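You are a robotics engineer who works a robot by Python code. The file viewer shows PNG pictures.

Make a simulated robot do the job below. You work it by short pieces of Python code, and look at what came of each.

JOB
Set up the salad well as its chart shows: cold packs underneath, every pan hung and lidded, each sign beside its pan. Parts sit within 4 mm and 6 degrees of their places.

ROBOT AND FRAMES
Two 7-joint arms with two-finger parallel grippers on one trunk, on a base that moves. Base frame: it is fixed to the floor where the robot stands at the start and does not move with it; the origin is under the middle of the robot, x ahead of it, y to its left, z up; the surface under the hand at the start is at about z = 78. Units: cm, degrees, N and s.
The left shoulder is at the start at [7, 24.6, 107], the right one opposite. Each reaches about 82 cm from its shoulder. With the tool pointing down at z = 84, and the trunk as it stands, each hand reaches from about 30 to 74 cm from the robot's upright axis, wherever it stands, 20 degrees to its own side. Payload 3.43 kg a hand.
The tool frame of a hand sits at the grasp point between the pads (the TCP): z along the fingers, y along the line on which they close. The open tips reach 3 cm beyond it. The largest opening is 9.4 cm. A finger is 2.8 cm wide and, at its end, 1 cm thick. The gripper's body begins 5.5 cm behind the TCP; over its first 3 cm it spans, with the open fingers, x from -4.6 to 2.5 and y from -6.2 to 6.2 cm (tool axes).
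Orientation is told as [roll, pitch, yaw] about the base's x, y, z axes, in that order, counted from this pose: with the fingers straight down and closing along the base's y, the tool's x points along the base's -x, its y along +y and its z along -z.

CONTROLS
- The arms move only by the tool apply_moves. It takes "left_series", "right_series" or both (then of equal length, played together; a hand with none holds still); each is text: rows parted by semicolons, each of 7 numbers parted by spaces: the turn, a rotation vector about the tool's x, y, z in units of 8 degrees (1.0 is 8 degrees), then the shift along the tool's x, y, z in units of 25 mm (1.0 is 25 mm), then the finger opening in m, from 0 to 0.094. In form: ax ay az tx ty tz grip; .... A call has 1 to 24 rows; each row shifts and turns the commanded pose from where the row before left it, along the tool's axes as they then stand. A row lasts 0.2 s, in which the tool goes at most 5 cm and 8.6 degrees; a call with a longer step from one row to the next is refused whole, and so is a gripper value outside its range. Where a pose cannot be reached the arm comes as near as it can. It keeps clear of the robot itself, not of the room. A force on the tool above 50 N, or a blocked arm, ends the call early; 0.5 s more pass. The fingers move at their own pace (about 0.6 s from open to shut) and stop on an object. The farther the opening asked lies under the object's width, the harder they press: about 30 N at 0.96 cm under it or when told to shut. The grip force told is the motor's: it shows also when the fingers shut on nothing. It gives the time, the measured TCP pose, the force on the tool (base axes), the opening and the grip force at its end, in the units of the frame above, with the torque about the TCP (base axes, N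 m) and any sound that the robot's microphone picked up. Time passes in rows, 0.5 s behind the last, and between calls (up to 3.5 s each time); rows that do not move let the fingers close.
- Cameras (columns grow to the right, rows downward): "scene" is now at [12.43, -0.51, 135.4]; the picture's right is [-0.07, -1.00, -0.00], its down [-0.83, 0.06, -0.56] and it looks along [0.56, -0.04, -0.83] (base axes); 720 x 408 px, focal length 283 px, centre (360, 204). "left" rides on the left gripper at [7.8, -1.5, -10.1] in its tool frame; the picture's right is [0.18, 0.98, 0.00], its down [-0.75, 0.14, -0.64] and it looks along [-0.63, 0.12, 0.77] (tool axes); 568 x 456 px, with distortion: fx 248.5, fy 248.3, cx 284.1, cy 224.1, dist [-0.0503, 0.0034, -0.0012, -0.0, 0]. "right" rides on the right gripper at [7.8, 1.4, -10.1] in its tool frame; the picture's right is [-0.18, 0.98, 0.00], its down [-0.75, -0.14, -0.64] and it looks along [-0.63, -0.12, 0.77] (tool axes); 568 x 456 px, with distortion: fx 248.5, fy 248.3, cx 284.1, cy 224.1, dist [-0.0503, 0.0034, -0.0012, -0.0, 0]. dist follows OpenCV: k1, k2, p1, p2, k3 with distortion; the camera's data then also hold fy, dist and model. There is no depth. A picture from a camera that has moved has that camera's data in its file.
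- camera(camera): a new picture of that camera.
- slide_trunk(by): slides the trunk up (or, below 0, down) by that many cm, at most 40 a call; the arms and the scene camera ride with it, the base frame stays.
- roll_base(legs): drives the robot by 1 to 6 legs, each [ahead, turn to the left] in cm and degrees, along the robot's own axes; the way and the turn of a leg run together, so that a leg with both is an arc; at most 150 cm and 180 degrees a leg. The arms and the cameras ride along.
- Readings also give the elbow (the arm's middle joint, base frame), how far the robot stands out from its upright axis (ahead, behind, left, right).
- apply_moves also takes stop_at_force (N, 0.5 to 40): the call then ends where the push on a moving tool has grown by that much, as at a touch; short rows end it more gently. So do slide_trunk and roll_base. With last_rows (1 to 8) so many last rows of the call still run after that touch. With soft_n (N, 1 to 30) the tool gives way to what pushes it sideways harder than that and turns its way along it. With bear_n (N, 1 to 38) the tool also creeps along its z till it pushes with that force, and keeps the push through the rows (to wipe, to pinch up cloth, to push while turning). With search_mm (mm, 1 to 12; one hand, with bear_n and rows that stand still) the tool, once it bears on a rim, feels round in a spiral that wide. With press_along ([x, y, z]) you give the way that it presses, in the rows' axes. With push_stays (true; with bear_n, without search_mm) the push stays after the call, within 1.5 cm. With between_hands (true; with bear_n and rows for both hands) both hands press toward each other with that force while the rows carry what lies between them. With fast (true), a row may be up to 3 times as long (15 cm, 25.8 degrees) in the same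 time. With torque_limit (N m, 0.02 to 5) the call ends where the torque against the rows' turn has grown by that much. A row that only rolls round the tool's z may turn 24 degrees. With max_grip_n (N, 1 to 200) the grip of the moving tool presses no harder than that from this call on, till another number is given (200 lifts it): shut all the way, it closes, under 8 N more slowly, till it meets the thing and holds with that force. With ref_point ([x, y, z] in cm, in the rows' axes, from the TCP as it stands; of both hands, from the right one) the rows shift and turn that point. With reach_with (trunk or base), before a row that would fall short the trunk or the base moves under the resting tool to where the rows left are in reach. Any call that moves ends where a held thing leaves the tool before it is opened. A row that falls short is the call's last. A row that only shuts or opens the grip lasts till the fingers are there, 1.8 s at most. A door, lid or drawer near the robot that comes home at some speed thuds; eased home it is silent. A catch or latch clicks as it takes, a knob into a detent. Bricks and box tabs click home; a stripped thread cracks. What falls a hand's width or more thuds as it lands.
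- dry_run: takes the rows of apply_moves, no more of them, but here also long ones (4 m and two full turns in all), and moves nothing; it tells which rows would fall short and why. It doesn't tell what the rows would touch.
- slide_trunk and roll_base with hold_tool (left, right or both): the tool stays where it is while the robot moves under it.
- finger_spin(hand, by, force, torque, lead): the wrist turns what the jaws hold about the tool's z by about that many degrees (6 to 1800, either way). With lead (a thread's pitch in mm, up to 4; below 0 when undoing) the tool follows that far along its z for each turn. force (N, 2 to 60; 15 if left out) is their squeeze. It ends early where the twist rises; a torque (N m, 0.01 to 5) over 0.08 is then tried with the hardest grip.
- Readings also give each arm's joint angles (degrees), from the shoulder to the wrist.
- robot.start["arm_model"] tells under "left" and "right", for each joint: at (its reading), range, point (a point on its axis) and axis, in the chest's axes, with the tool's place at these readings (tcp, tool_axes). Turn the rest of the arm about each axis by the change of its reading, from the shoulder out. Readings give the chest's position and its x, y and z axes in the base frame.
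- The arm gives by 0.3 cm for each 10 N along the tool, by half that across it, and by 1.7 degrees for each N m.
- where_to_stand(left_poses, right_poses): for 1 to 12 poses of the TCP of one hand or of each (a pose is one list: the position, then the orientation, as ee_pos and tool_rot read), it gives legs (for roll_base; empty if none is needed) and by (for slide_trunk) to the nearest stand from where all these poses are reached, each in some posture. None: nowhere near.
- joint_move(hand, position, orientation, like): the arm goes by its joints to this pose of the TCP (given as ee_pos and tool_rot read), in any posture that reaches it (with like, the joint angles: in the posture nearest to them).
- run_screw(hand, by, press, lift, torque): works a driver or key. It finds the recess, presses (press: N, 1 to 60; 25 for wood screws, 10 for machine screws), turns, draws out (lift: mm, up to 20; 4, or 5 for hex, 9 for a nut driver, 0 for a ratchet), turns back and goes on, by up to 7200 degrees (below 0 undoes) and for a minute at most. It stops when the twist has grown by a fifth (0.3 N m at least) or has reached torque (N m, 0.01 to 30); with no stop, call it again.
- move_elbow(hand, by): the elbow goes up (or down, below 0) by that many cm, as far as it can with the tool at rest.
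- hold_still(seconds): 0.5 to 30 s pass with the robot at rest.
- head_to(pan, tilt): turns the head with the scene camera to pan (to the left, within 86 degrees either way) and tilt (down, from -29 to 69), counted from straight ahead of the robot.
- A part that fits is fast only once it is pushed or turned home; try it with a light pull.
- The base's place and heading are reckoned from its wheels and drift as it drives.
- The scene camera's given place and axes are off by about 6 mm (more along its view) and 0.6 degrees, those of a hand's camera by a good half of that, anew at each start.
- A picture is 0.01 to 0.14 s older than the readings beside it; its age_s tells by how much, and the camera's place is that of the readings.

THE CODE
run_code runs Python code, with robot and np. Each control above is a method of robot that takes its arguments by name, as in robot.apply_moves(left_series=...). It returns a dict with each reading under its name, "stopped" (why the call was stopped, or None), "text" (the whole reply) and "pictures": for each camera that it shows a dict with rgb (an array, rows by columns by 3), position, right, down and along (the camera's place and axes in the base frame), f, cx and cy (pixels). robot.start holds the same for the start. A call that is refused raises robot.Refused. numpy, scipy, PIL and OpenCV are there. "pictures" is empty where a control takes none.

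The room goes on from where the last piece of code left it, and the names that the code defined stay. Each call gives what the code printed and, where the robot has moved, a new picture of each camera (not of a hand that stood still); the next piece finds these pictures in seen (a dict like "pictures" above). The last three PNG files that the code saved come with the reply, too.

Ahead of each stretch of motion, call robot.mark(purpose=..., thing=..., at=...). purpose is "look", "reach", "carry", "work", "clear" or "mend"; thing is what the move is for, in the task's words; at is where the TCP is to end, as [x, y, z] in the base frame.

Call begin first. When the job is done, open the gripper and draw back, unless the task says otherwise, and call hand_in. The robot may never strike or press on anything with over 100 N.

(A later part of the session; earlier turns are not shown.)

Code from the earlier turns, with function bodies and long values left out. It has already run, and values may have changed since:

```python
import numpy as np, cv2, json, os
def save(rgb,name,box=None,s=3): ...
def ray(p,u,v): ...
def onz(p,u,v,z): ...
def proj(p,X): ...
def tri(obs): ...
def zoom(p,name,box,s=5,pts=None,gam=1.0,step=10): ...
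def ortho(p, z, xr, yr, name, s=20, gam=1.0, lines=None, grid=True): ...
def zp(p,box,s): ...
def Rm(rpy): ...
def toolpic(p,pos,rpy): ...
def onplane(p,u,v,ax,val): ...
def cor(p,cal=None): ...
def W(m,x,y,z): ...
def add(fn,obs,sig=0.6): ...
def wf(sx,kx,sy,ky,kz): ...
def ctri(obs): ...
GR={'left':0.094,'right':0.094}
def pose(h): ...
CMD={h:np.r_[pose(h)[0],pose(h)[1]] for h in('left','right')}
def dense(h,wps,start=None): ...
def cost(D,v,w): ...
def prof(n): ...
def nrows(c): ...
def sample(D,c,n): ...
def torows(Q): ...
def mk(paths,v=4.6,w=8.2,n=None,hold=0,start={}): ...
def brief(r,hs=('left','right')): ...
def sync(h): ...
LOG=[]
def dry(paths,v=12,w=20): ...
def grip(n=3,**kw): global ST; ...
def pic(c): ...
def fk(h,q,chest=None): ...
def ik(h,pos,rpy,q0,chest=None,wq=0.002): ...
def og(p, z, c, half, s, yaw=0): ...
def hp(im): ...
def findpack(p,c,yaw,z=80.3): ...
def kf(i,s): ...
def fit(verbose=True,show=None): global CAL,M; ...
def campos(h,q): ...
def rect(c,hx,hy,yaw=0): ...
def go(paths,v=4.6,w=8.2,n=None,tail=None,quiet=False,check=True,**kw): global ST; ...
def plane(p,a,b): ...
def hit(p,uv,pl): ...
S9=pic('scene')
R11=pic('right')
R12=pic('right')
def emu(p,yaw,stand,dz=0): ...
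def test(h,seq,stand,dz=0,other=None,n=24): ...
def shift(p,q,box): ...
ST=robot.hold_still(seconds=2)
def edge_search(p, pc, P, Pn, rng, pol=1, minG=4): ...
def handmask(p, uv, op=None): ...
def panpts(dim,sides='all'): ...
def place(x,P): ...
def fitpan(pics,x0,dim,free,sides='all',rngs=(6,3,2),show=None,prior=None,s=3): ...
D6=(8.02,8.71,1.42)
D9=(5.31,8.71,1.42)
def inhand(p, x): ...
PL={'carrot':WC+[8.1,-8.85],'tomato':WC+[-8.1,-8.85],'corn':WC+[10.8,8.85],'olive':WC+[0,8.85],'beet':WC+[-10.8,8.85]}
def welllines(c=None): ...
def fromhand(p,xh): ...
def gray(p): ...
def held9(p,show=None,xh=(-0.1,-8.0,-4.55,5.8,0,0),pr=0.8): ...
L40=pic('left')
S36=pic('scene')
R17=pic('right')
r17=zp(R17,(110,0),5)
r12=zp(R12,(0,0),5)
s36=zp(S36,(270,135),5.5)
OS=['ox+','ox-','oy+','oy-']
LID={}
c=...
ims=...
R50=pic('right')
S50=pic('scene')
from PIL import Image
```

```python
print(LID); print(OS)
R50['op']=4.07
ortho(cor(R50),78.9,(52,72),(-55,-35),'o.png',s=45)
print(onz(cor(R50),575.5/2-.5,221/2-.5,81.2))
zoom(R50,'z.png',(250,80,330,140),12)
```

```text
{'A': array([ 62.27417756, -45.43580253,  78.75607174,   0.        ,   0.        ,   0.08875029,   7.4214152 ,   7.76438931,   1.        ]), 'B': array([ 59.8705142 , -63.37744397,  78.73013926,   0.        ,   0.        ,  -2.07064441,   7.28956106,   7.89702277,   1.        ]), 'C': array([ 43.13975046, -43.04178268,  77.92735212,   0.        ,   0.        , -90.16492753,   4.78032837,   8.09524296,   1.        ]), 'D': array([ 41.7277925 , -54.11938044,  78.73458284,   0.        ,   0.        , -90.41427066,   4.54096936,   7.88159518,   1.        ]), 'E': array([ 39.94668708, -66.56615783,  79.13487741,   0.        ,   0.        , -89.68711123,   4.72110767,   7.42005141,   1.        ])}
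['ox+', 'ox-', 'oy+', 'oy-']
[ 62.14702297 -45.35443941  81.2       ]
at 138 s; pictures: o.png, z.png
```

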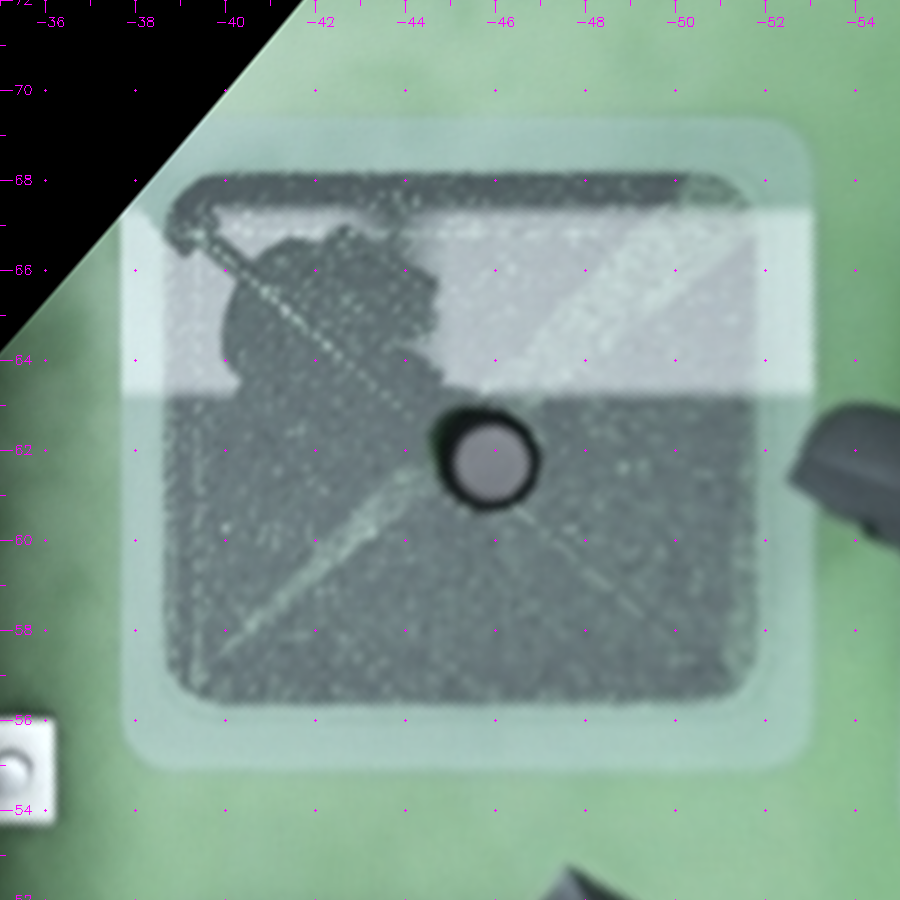

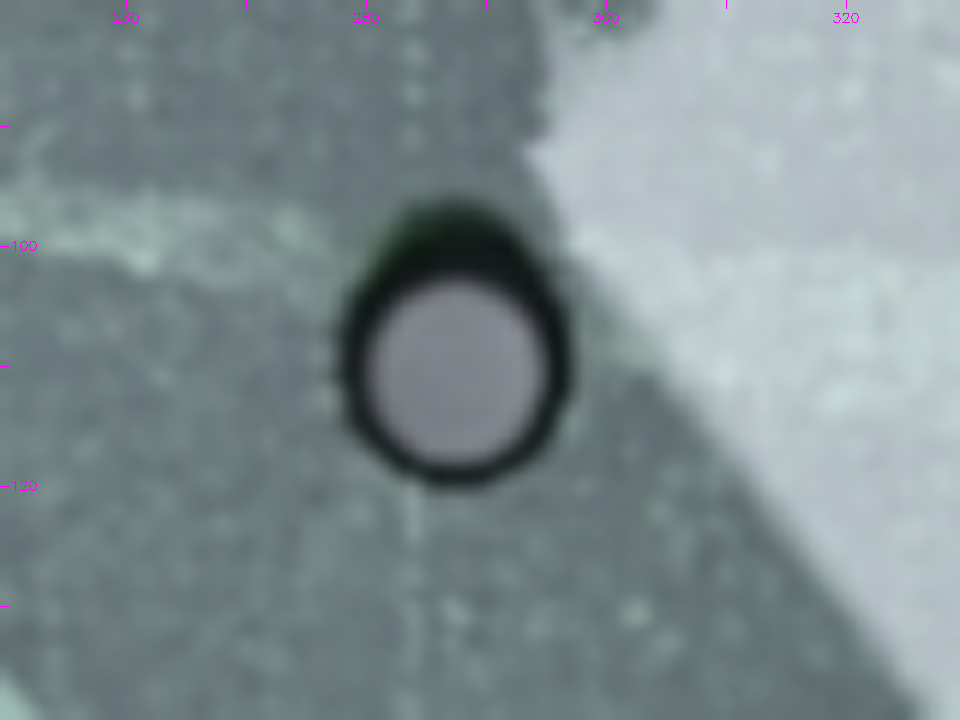

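```python
robot.mark(purpose='reach',thing='lid for the carrot pan',at=[62.15,-45.37,82.6])
r=go({'right':[([62.15,-45.37,82.6],[0,0,-120],0.04,0)]},tail=[None,0.0,0.0,0.0])
R51=pic('right'); R51['op']=2.0
Image.fromarray(R51['rgb']).resize((1136,912),Image.LANCZOS).save('r.png')
```

```text
right rows 9 err [-0.18 -0.1  -0.06]
t 140.3 stopped: None
  right [61.97, -45.47, 82.54] [-0.4, -0.4, -119.9] F [-0.2, 0.1, 1.1] T [0.01, -0.02, -0.01] open 2.11 grip 30.0 q [116.4, 83.8, 52.9, 103.2, 61.7, 94.9, -70.2] elb [29.89, -53.03, 108.26]
  >> right joints allow a turn about the tool's z of: [240.0, -100.0]
at 140 s; pictures: scene, right, r.png
```

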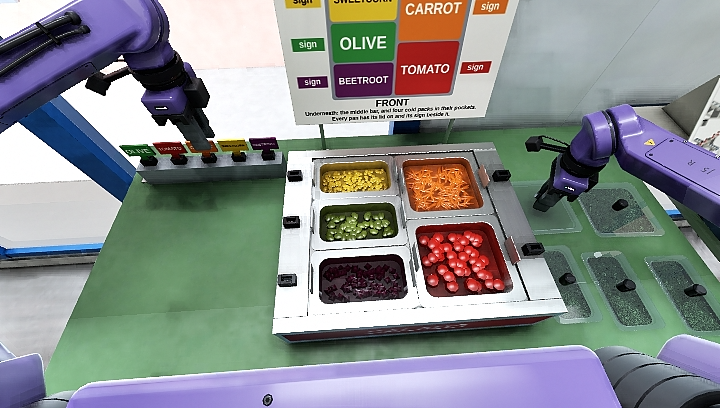

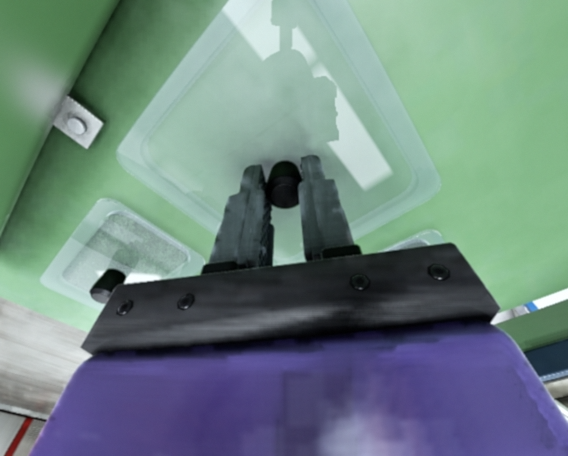

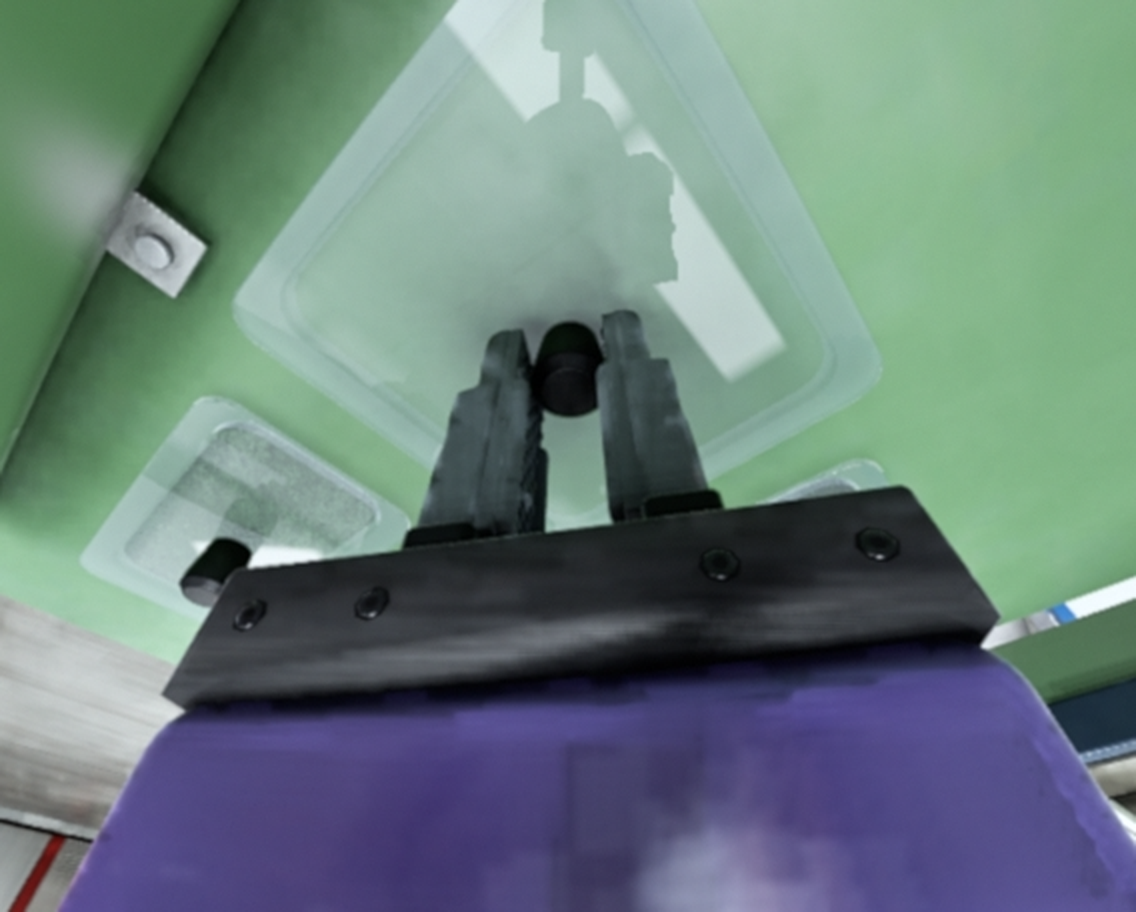

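```python
R51['op']=2.11
im=ortho(cor(R51),78.9,(52,72),(-55,-35),'o.png',s=45,lines=[rect((62.12,-45.37),7.28,7.69,0)])
x,n,m=fitpan([R51],[62.12,-45.37,78.9,0,0,0],(7.28,7.69,1.0),[0,1,5],sides=OS,rngs=(5,3,2),show='f.png'); print(x,n,m)
print(inhand(R51,x))
x2,n,m=fitpan([R50],[62.12,-45.37,78.9,0,0,0],(7.28,7.69,1.0),[0,1,5,6,7],sides=OS,rngs=(3,2,2)); print(x2,n,m)
x3,n,m=fitpan([R50,R51],[62.12,-45.37,78.9,0,0,0],(7.28,7.69,1.0),[0,1,2,5,6,7],sides=OS,rngs=(3,2,2)); print(x3,n,m)
```

```text
[ 61.92176842 -45.34244042  78.9          0.           0.           0.10780914   7.28         7.69         1.        ] 57 0.11996171965356352
(array([ -0.22391707,  -0.1203789 ,  -3.86874698,   0.12783479,  -0.42850401, 120.04414602]), array([  61.94348312,  -45.58774015,   82.76938971,   -0.30692957,   -0.32519589, -119.93594388]))
[ 62.14667569 -45.3730226   78.9          0.           0.          -0.02733275   7.243626     7.68970688   1.        ] 64 0.027816164006364483
[ 62.15180961 -45.34474107  78.98481938   0.           0.           0.05845877   7.2158727    7.67255684   1.        ] 93 0.10430607648843869
at 140 s; pictures: o.png, f.png
```

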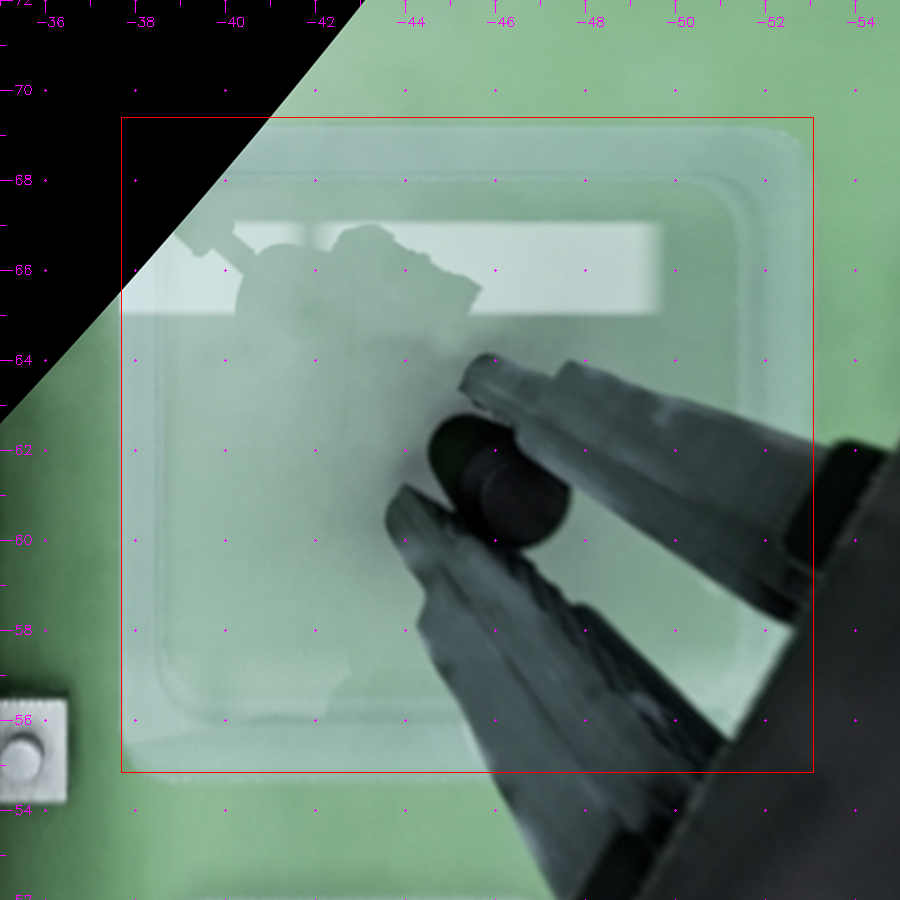

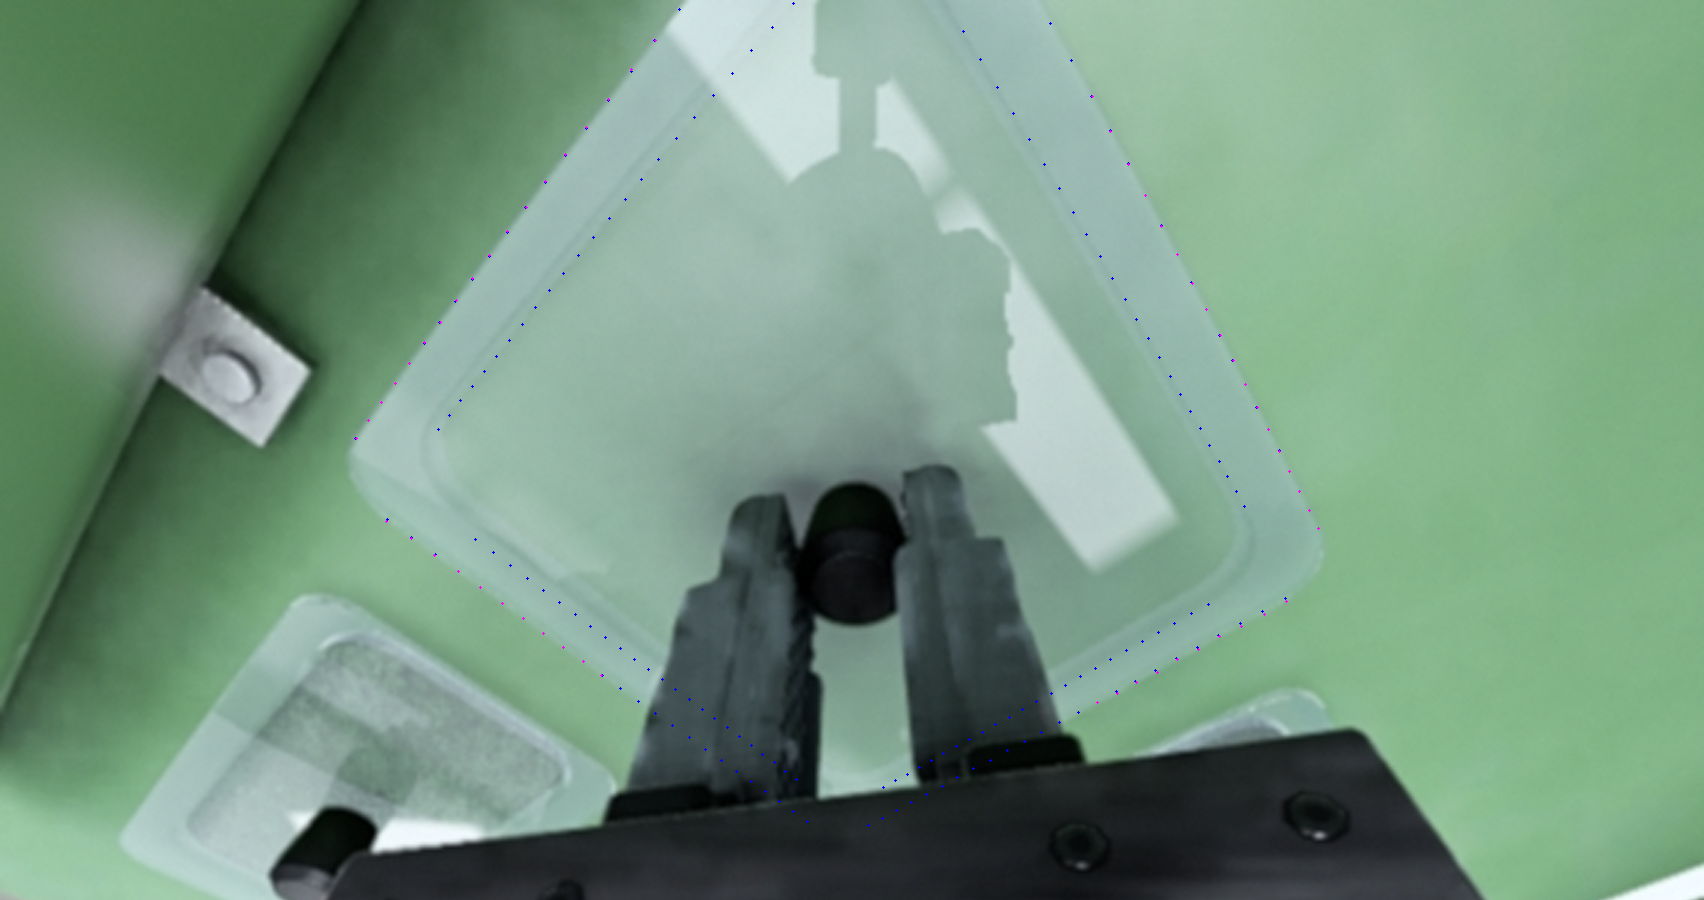

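```python
robot.mark(purpose='carry',thing='lid for the carrot pan',at=[62.8,-20.15,92.35])
r=go({'right':[([62.15,-45.4,98.5],[0,0,-120],None,4),([62.8,-20.15,98.5],[0,0,-120],None,2.5),([62.8,-20.15,95.2],[0,0,-120],None,0)]})
R52=pic('right'); R52['op']=2.11
Image.fromarray(R52['rgb']).resize((1136,912),Image.LANCZOS).save('r.png')
xA=x.copy(); hA=inhand(R51,xA)[0]
xl=fromhand(R52,hA); print('lid',xl)
ortho(cor(R52),88.48,(52,73),(-31,-9),'o.png',s=45,lines=[rect((62.8,-20.1),6.6,7.29,0),rect((62.8,-20.1),8.02,8.71,0)])
ortho(cor(R52),xl[2],(52,73),(-31,-9),'o2.png',s=45,lines=[rect(xl[:2],7.25,7.69,xl[5])])
```

```text
right rows 11 err [-0.35  0.   -0.17]
t 143.1 stopped: None
  right [62.45, -20.15, 95.03] [-0.4, -0.4, -119.9] F [0.2, 0.0, -0.9] T [0.01, 0.01, -0.02] open 2.11 grip 29.9 q [115.1, 54.7, 72.7, 113.8, 70.9, 106.6, -37.3] elb [41.75, -46.61, 114.82]
  >> right joints allow a turn about the tool's z of: [240.0, -130.0]
lid [ 62.55306751 -20.03568397  91.21738538  -0.01344854   0.07764579   0.21147763]
at 143 s; pictures: scene, right, r.png, o.png, o2.png
```

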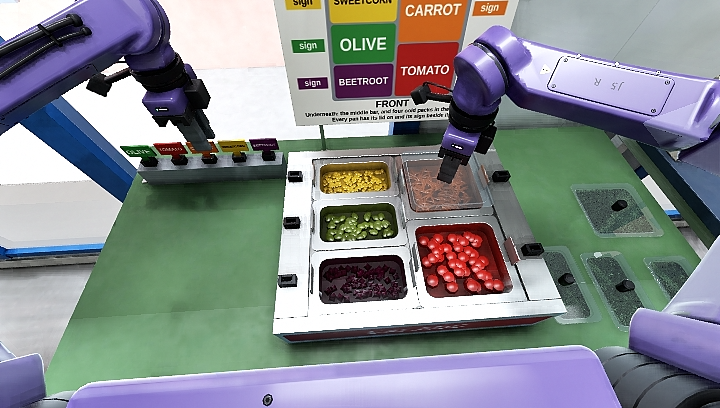

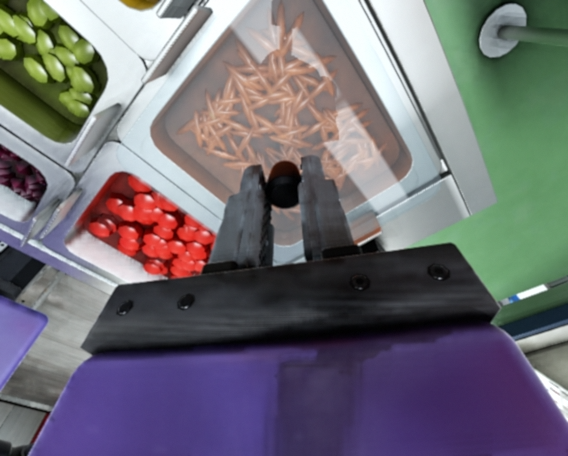

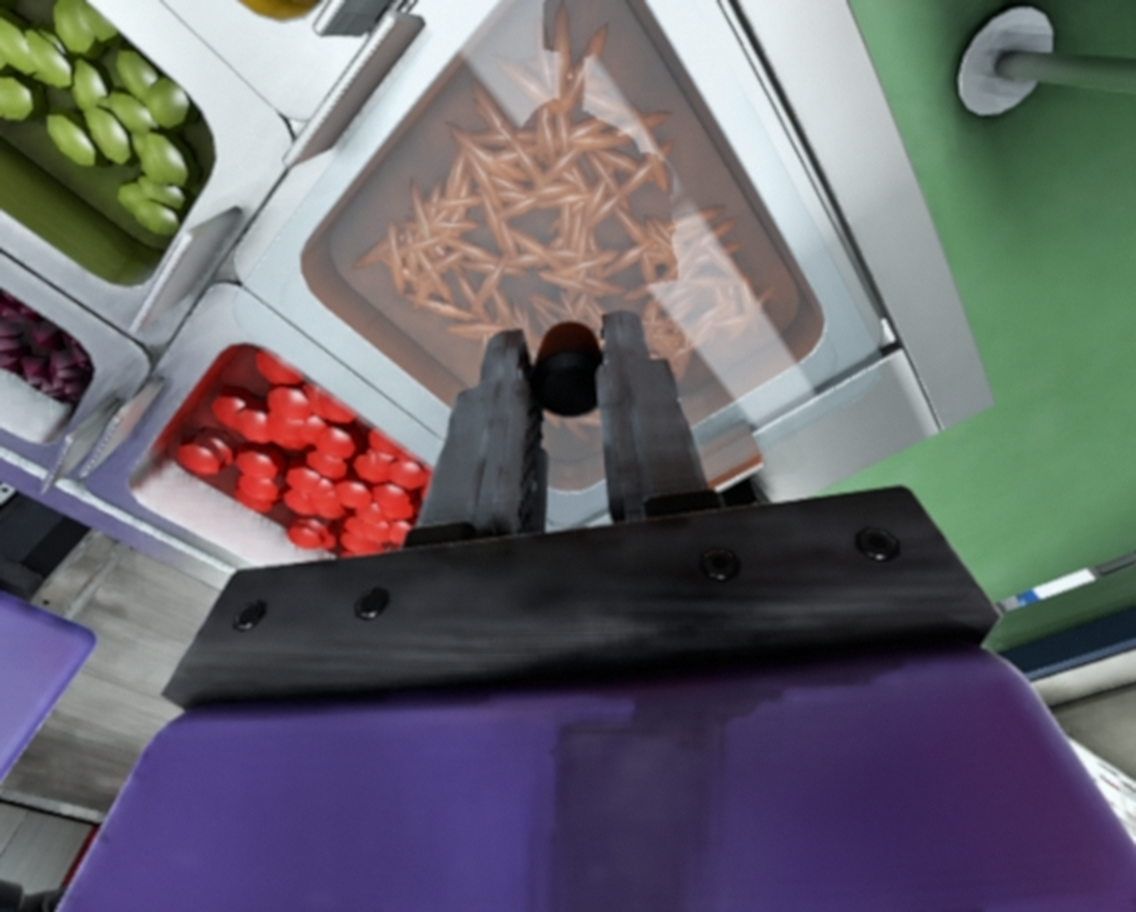

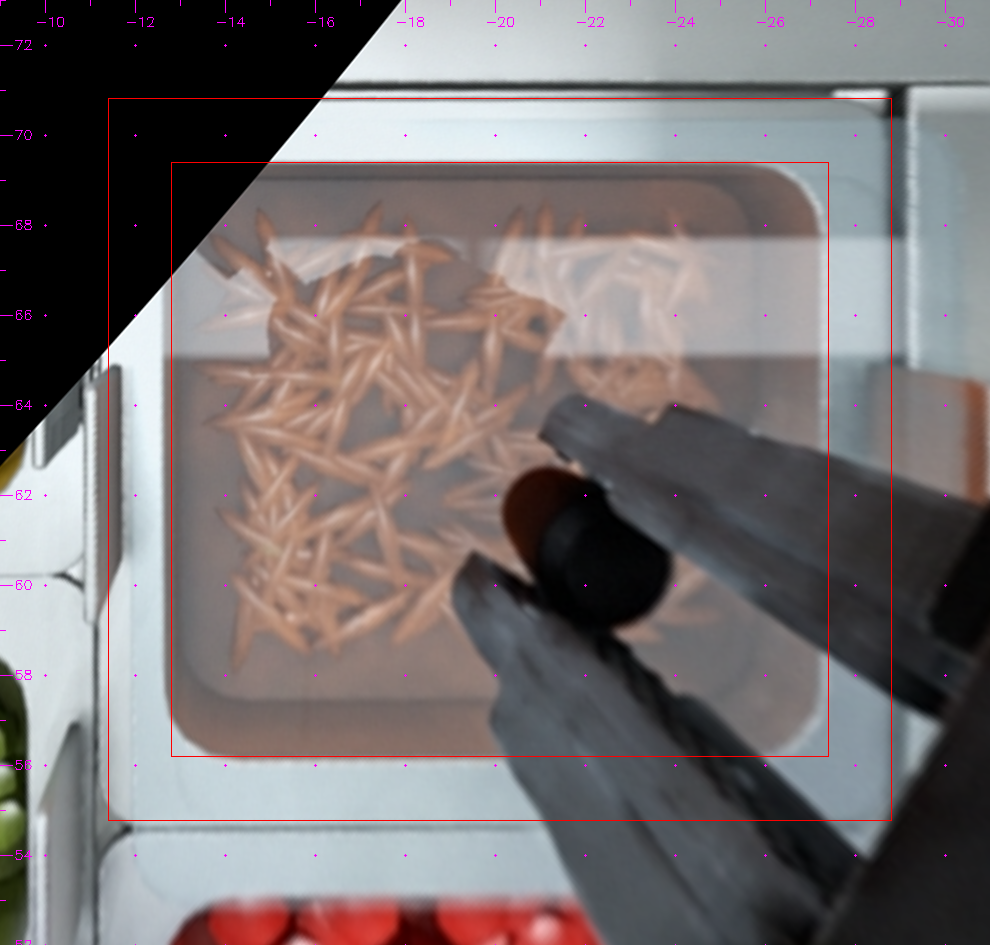

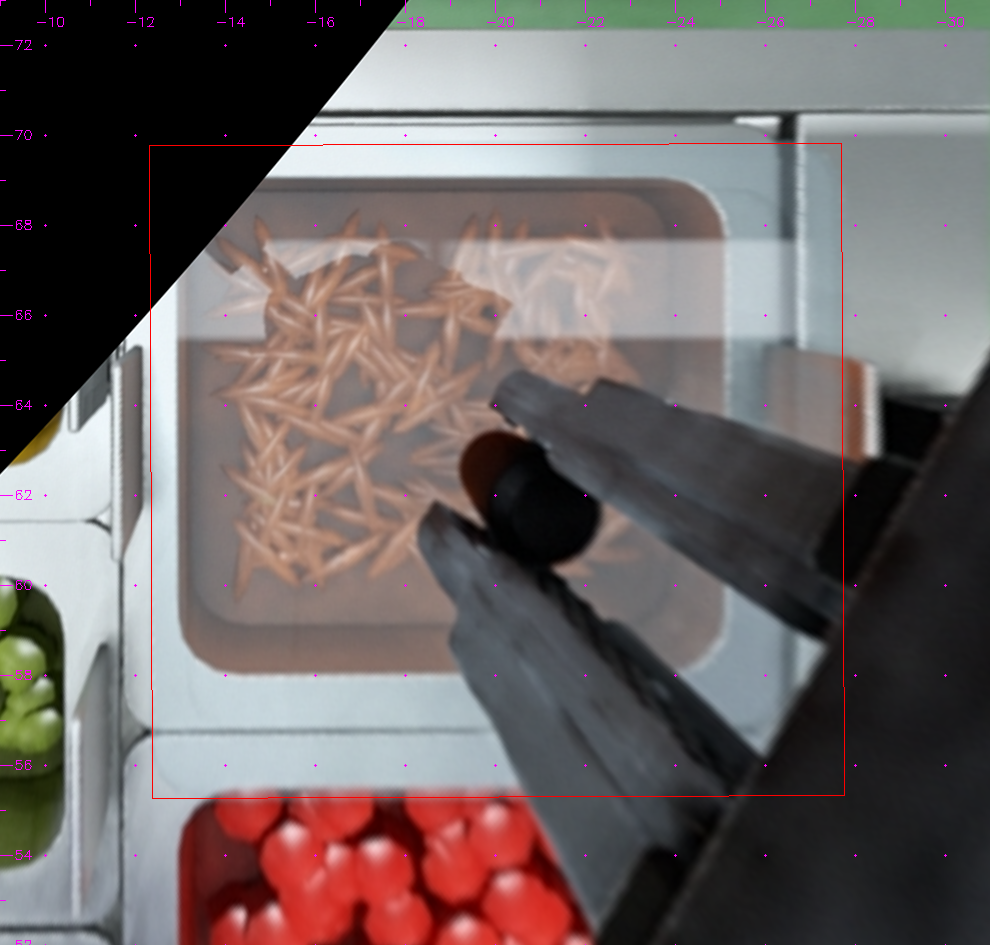

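```python
r=go({'right':[([63.0,-20.05,94.0],[0,0,-120.1],None,0.5),([63.0,-20.05,92.1],[0,0,-120.1],None,0)]},n=5,stop_at_force=3.5)
R53=pic('right'); R53['op']=2.11
xl=fromhand(R53,hA); print('lid',xl)
xp,n,m=fitpan([R53],[62.75,-19.95,88.48,0,0,0],D6,[0,1,5],sides=['ix+','ix-','iy+','iy-'],rngs=(5,3,2)); print('pan',xp,n,m)
ortho(cor(R53),88.6,(52,73),(-31,-9),'o.png',s=45,lines=[rect(xl[:2],7.25,7.69,xl[5])])
```

```text
right rows 5 err [-0.22 -0.07  0.76]
t 144.9 stopped: stopped in row 5 (right hand): the force on the tool changed by as much as was asked; the commanded pose now lies on the row's line, as far along as the tool got
  right [62.78, -20.12, 92.86] [-0.4, -0.4, -119.9] F [-0.9, -0.2, 0.5] T [0.01, -0.01, -0.02] open 2.11 grip 29.6 q [112.6, 54.5, 71.8, 114.0, 70.0, 103.5, -35.5] elb [42.17, -46.58, 114.08]
  >> right joints allow a turn about the tool's z of: [250.0, -140.0]
  >> stopped in row 5 (right hand): the force on the tool changed by as much as was asked; the commanded pose now lies on the row's line, as far along as the tool got
lid [ 62.74469636 -19.99335794  89.00365113   0.01843452   0.17244097   0.16015631]
pan [ 62.77257083 -19.96652742  88.48         0.           0.          -0.01977657   8.02         8.71         1.42      ] 62 0.25348865621539585
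at 145 s; pictures: scene, right, o.png
```

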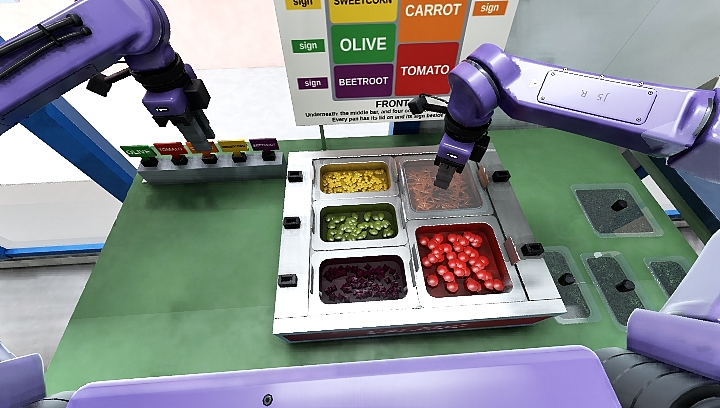

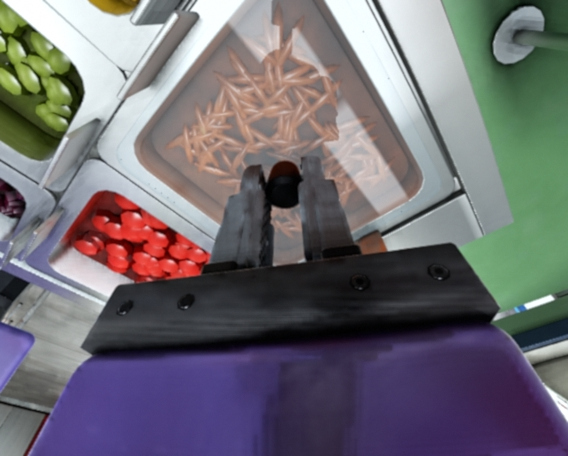

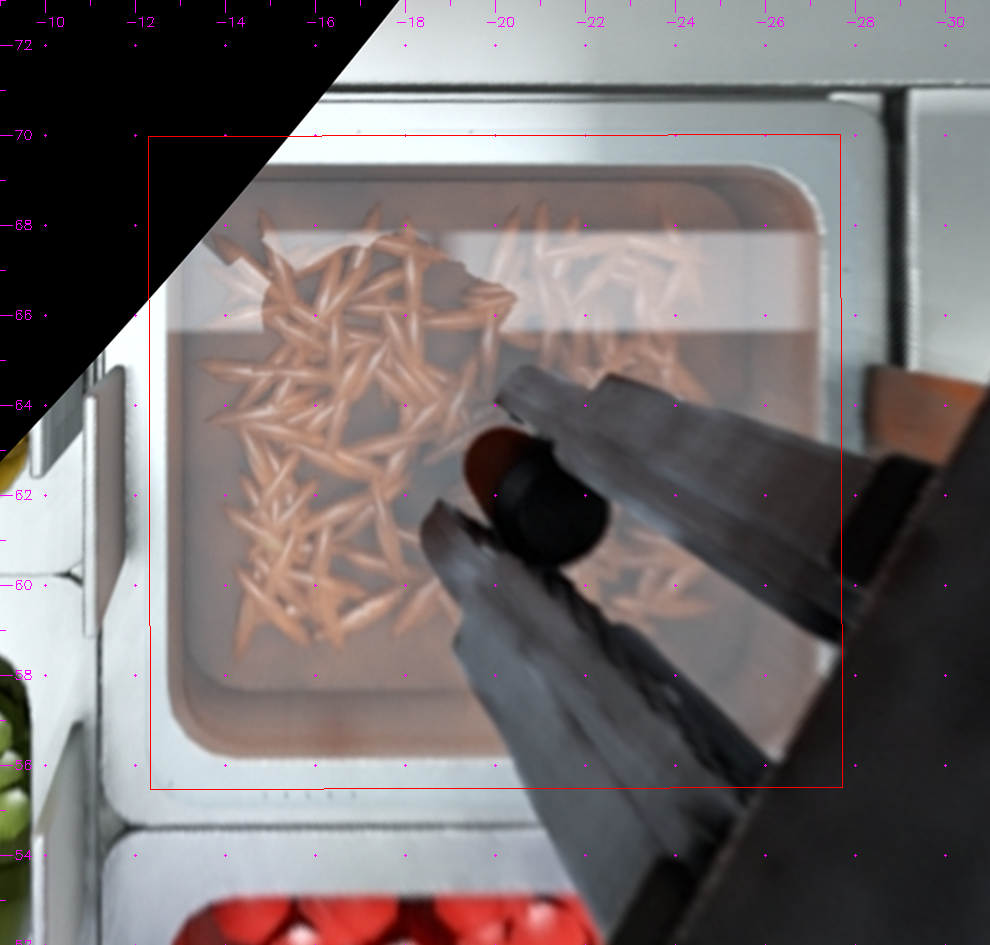

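```python
print(test('right',[([62.8,-20.1,97],-120),([59.9,-63.4,97],-182),([59.9,-63.4,82.8],-182)],(17.26,0,0)))
OB=[0,-12,-182.1]
Qs=mk({'right':[([62.8,-20.1,97],[0,0,-120],0.04,2),([59.87,-63.38,97],OB,None,3),([59.87,-63.38,82.8],OB,None,0),([59.87,-63.38,98.5],OB,None,3),([46.55,-20.0,98.5],[0,-12,-180],None,2),([46.55,-20.0,92.3],[0,-12,-180],None,0)]},n=24)
d=robot.dry_run(right_series='; '.join(torows(Qs['right']))); print(d['text'])
```

```text
ok
every row is in reach
at 145 s; pictures: scene
```

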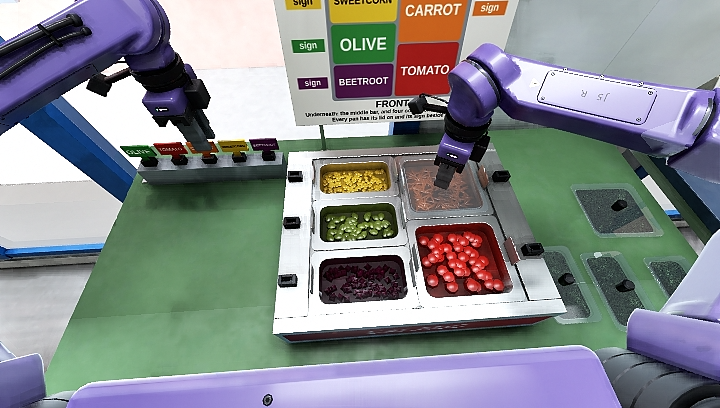

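```python
def rel(h,g,wps,hold=2,v=4.6,w=8.2,other=None,**kw):
    # open first (hold rows), then run the path, all in one call
    global ST
    GR[h]=g
    paths={h:wps}; 
    if other: paths.update(other)
    Qs=mk(paths,v,w)
    Qs={k:np.vstack([Q[:1]]*hold+[Q]) for k,Q in Qs.items()}
    rows={k:torows(Q) for k,Q in Qs.items()}
    assert len(rows[h])<=24,len(rows[h])
    a={k+'_series':'; '.join(x) for k,x in rows.items()}
    d=robot.dry_run(**a)
    if 'every row is in reach' not in d['text']: print(d['text']); raise RuntimeError('not in reach')
    r=robot.apply_moves(**a,**kw); ST=r
    for k,Q in Qs.items():
        CMD[k]=Q[-1,:6].copy(); GR[k]=Q[-1,6]; err=pose(k)[0]-CMD[k][:3]
        if r['stopped'] or np.linalg.norm(err)>0.6: sync(k)
        print(k,'rows',len(rows[k]),'err',err.round(2))
    LOG.append(r); brief(r,list(paths)); return r
print(CMD)
robot.mark(purpose='reach',thing='lid for the tomato pan',at=[59.87,-63.38,82.8])
c=CMD['right']
r=rel('right',0.04,[([c[0],c[1],98],[0,0,-120],None,2.5),([59.9,-58,98],[0,-10,-175],None,5),([59.9,-63.38,91],OB,None,0)])
R54=pic('right'); R54['op']=4.0; S54=pic('scene')
x,n,m=fitpan([R54],[59.87,-63.38,78.95,0,0,-2.1],(7.23,7.68,1.0),[0,1,5],sides=OS,rngs=(6,3,2),show='f.png'); print(x,n,m)
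zoom(S54,'z.png',(380,135,530,230),8)
```

```text
{'left': array([ 70.,  26.,  99.,   0.,   0., -90.]), 'right': array([  62.78,  -20.12,   92.86,   -0.4 ,   -0.4 , -119.9 ])}
right rows 15 err [-0.08  0.1   0.01]
t 148.7 stopped: None
  right [59.82, -63.28, 91.01] [-0.1, -12.0, 177.7] F [0.9, -0.3, 0.5] T [-0.04, -0.02, -0.04] open 3.98 grip 0.0 q [124.9, 78.1, 49.9, 66.5, 53.3, 123.3, -55.0] elb [32.28, -52.34, 110.3]
  >> right joints allow a turn about the tool's z of: [230.0, -120.0]
[ 59.71800724 -63.60233773  78.95         0.           0.          -2.16749717   7.23         7.68         1.        ] 44 0.11967912363562942
at 149 s; pictures: scene, right, f.png, z.png
```

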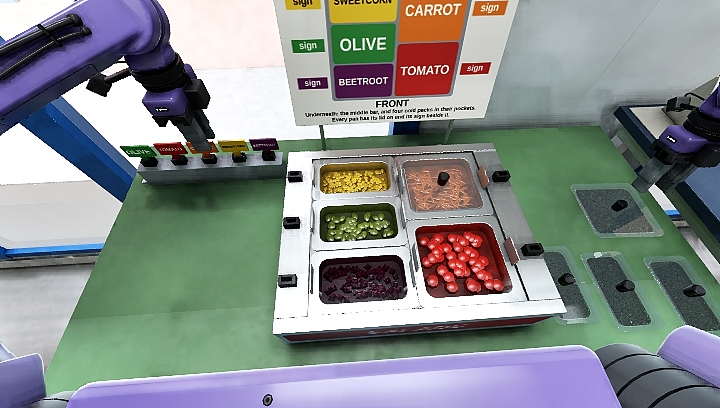

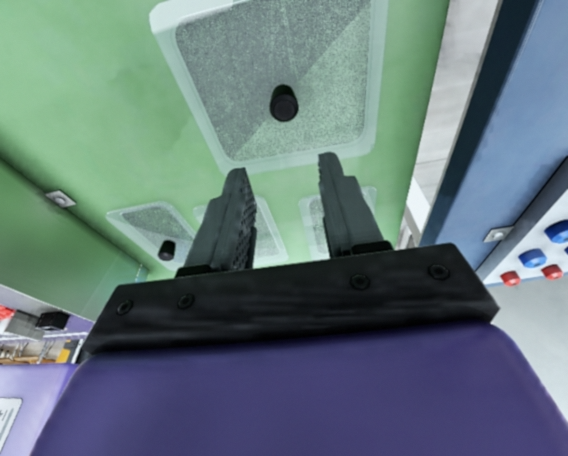

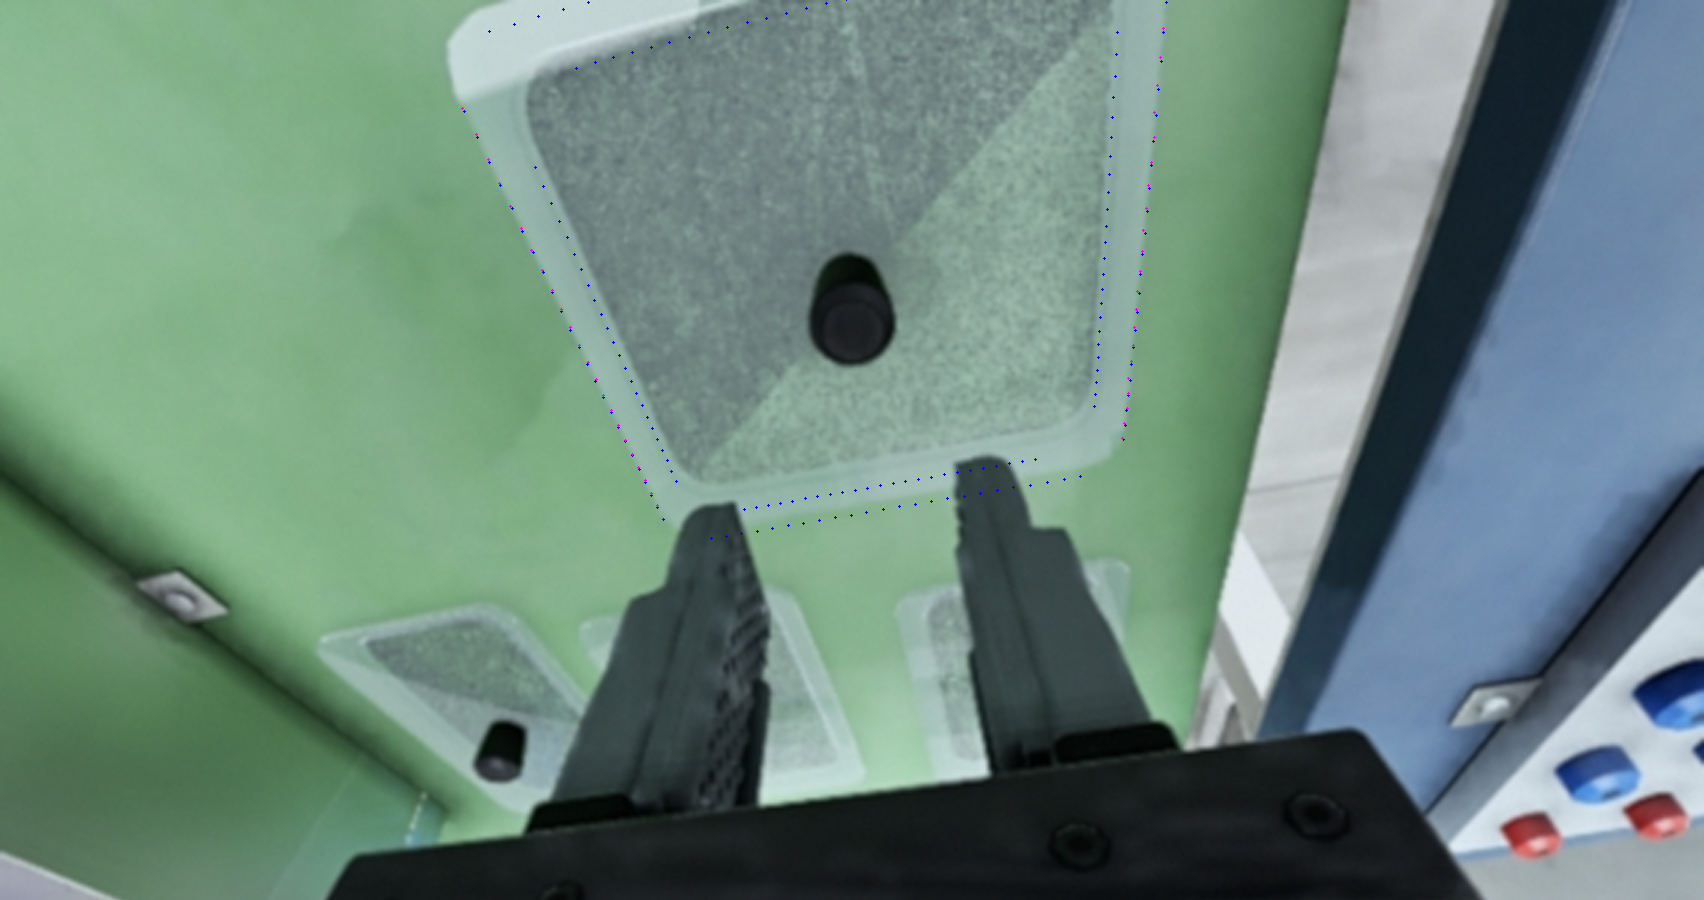

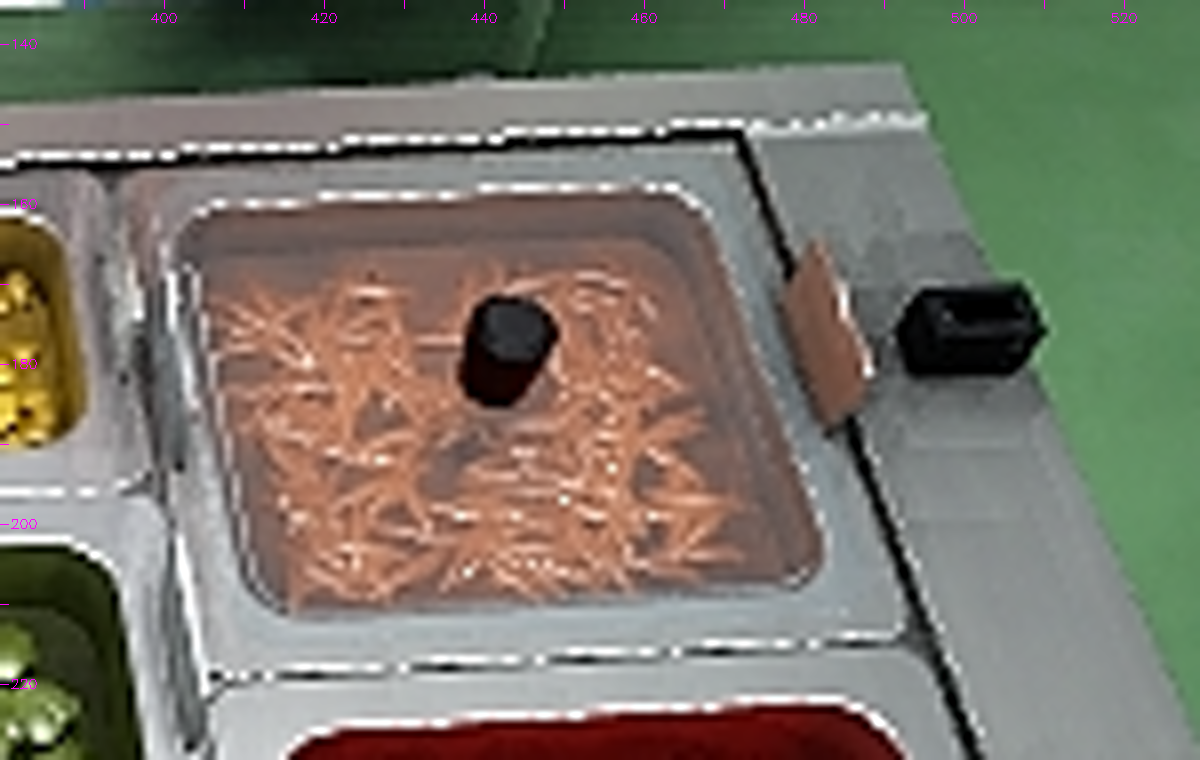

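```python
ortho(cor(R54),78.95,(50,70),(-73,-53),'o.png',s=45)
print('knob B',onz(cor(R54),852/3-.5,328/3-.5,81.2))
print('knob carrot',onz(cor(S54),380+512/8-.5,135+322/8-.5,91.2))
```

```text
knob B [ 60.06729039 -63.61038195  81.2       ]
knob carrot [ 62.76978585 -19.95662398  91.2       ]
at 149 s; pictures: o.png
```

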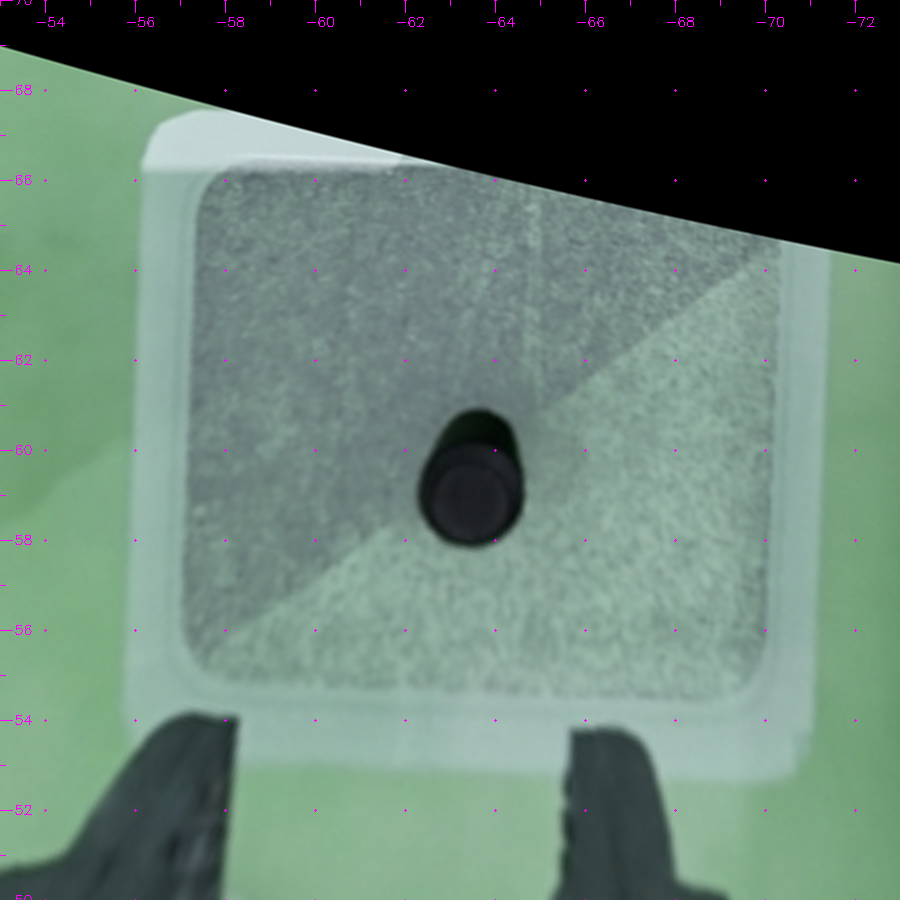

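```python
robot.mark(purpose='reach',thing='lid for the tomato pan',at=[60.6,-63.65,82.6])
r=go({'right':[([60.65,-63.7,85],OB,0.04,1),([60.65,-63.7,82.62],OB,0.04,0)]},tail=[0.0,0.0,0.0])
R55=pic('right'); R55['op']=ST['right_opening']
x,n,m=fitpan([R55],[60.1,-63.6,78.95,0,0,-2.15],(7.23,7.68,1.0),[0,1,5],sides=OS,rngs=(6,3,2),show='f.png'); print(x,n,m)
ortho(cor(R55),78.95,(50,70),(-73,-53),'o.png',s=45,lines=[rect(x[:2],7.23,7.68,x[5])])
```

```text
right rows 5 err [-0.07  0.1   0.  ]
t 150.3 stopped: None
  right [60.58, -63.6, 82.62] [-0.1, -12.0, 177.9] F [0.2, -0.1, 0.6] T [-0.01, 0.06, -0.01] open 2.07 grip 30.3 q [105.5, 75.5, 56.9, 62.2, 65.6, 106.2, -47.0] elb [33.75, -52.0, 108.74]
  >> right joints allow a turn about the tool's z of: [220.0, -120.0]
[ 60.20097305 -63.36091792  78.95         0.           0.          -2.30644295   7.23         7.68         1.        ] 65 0.3463949448404882
at 150 s; pictures: scene, right, f.png, o.png
```

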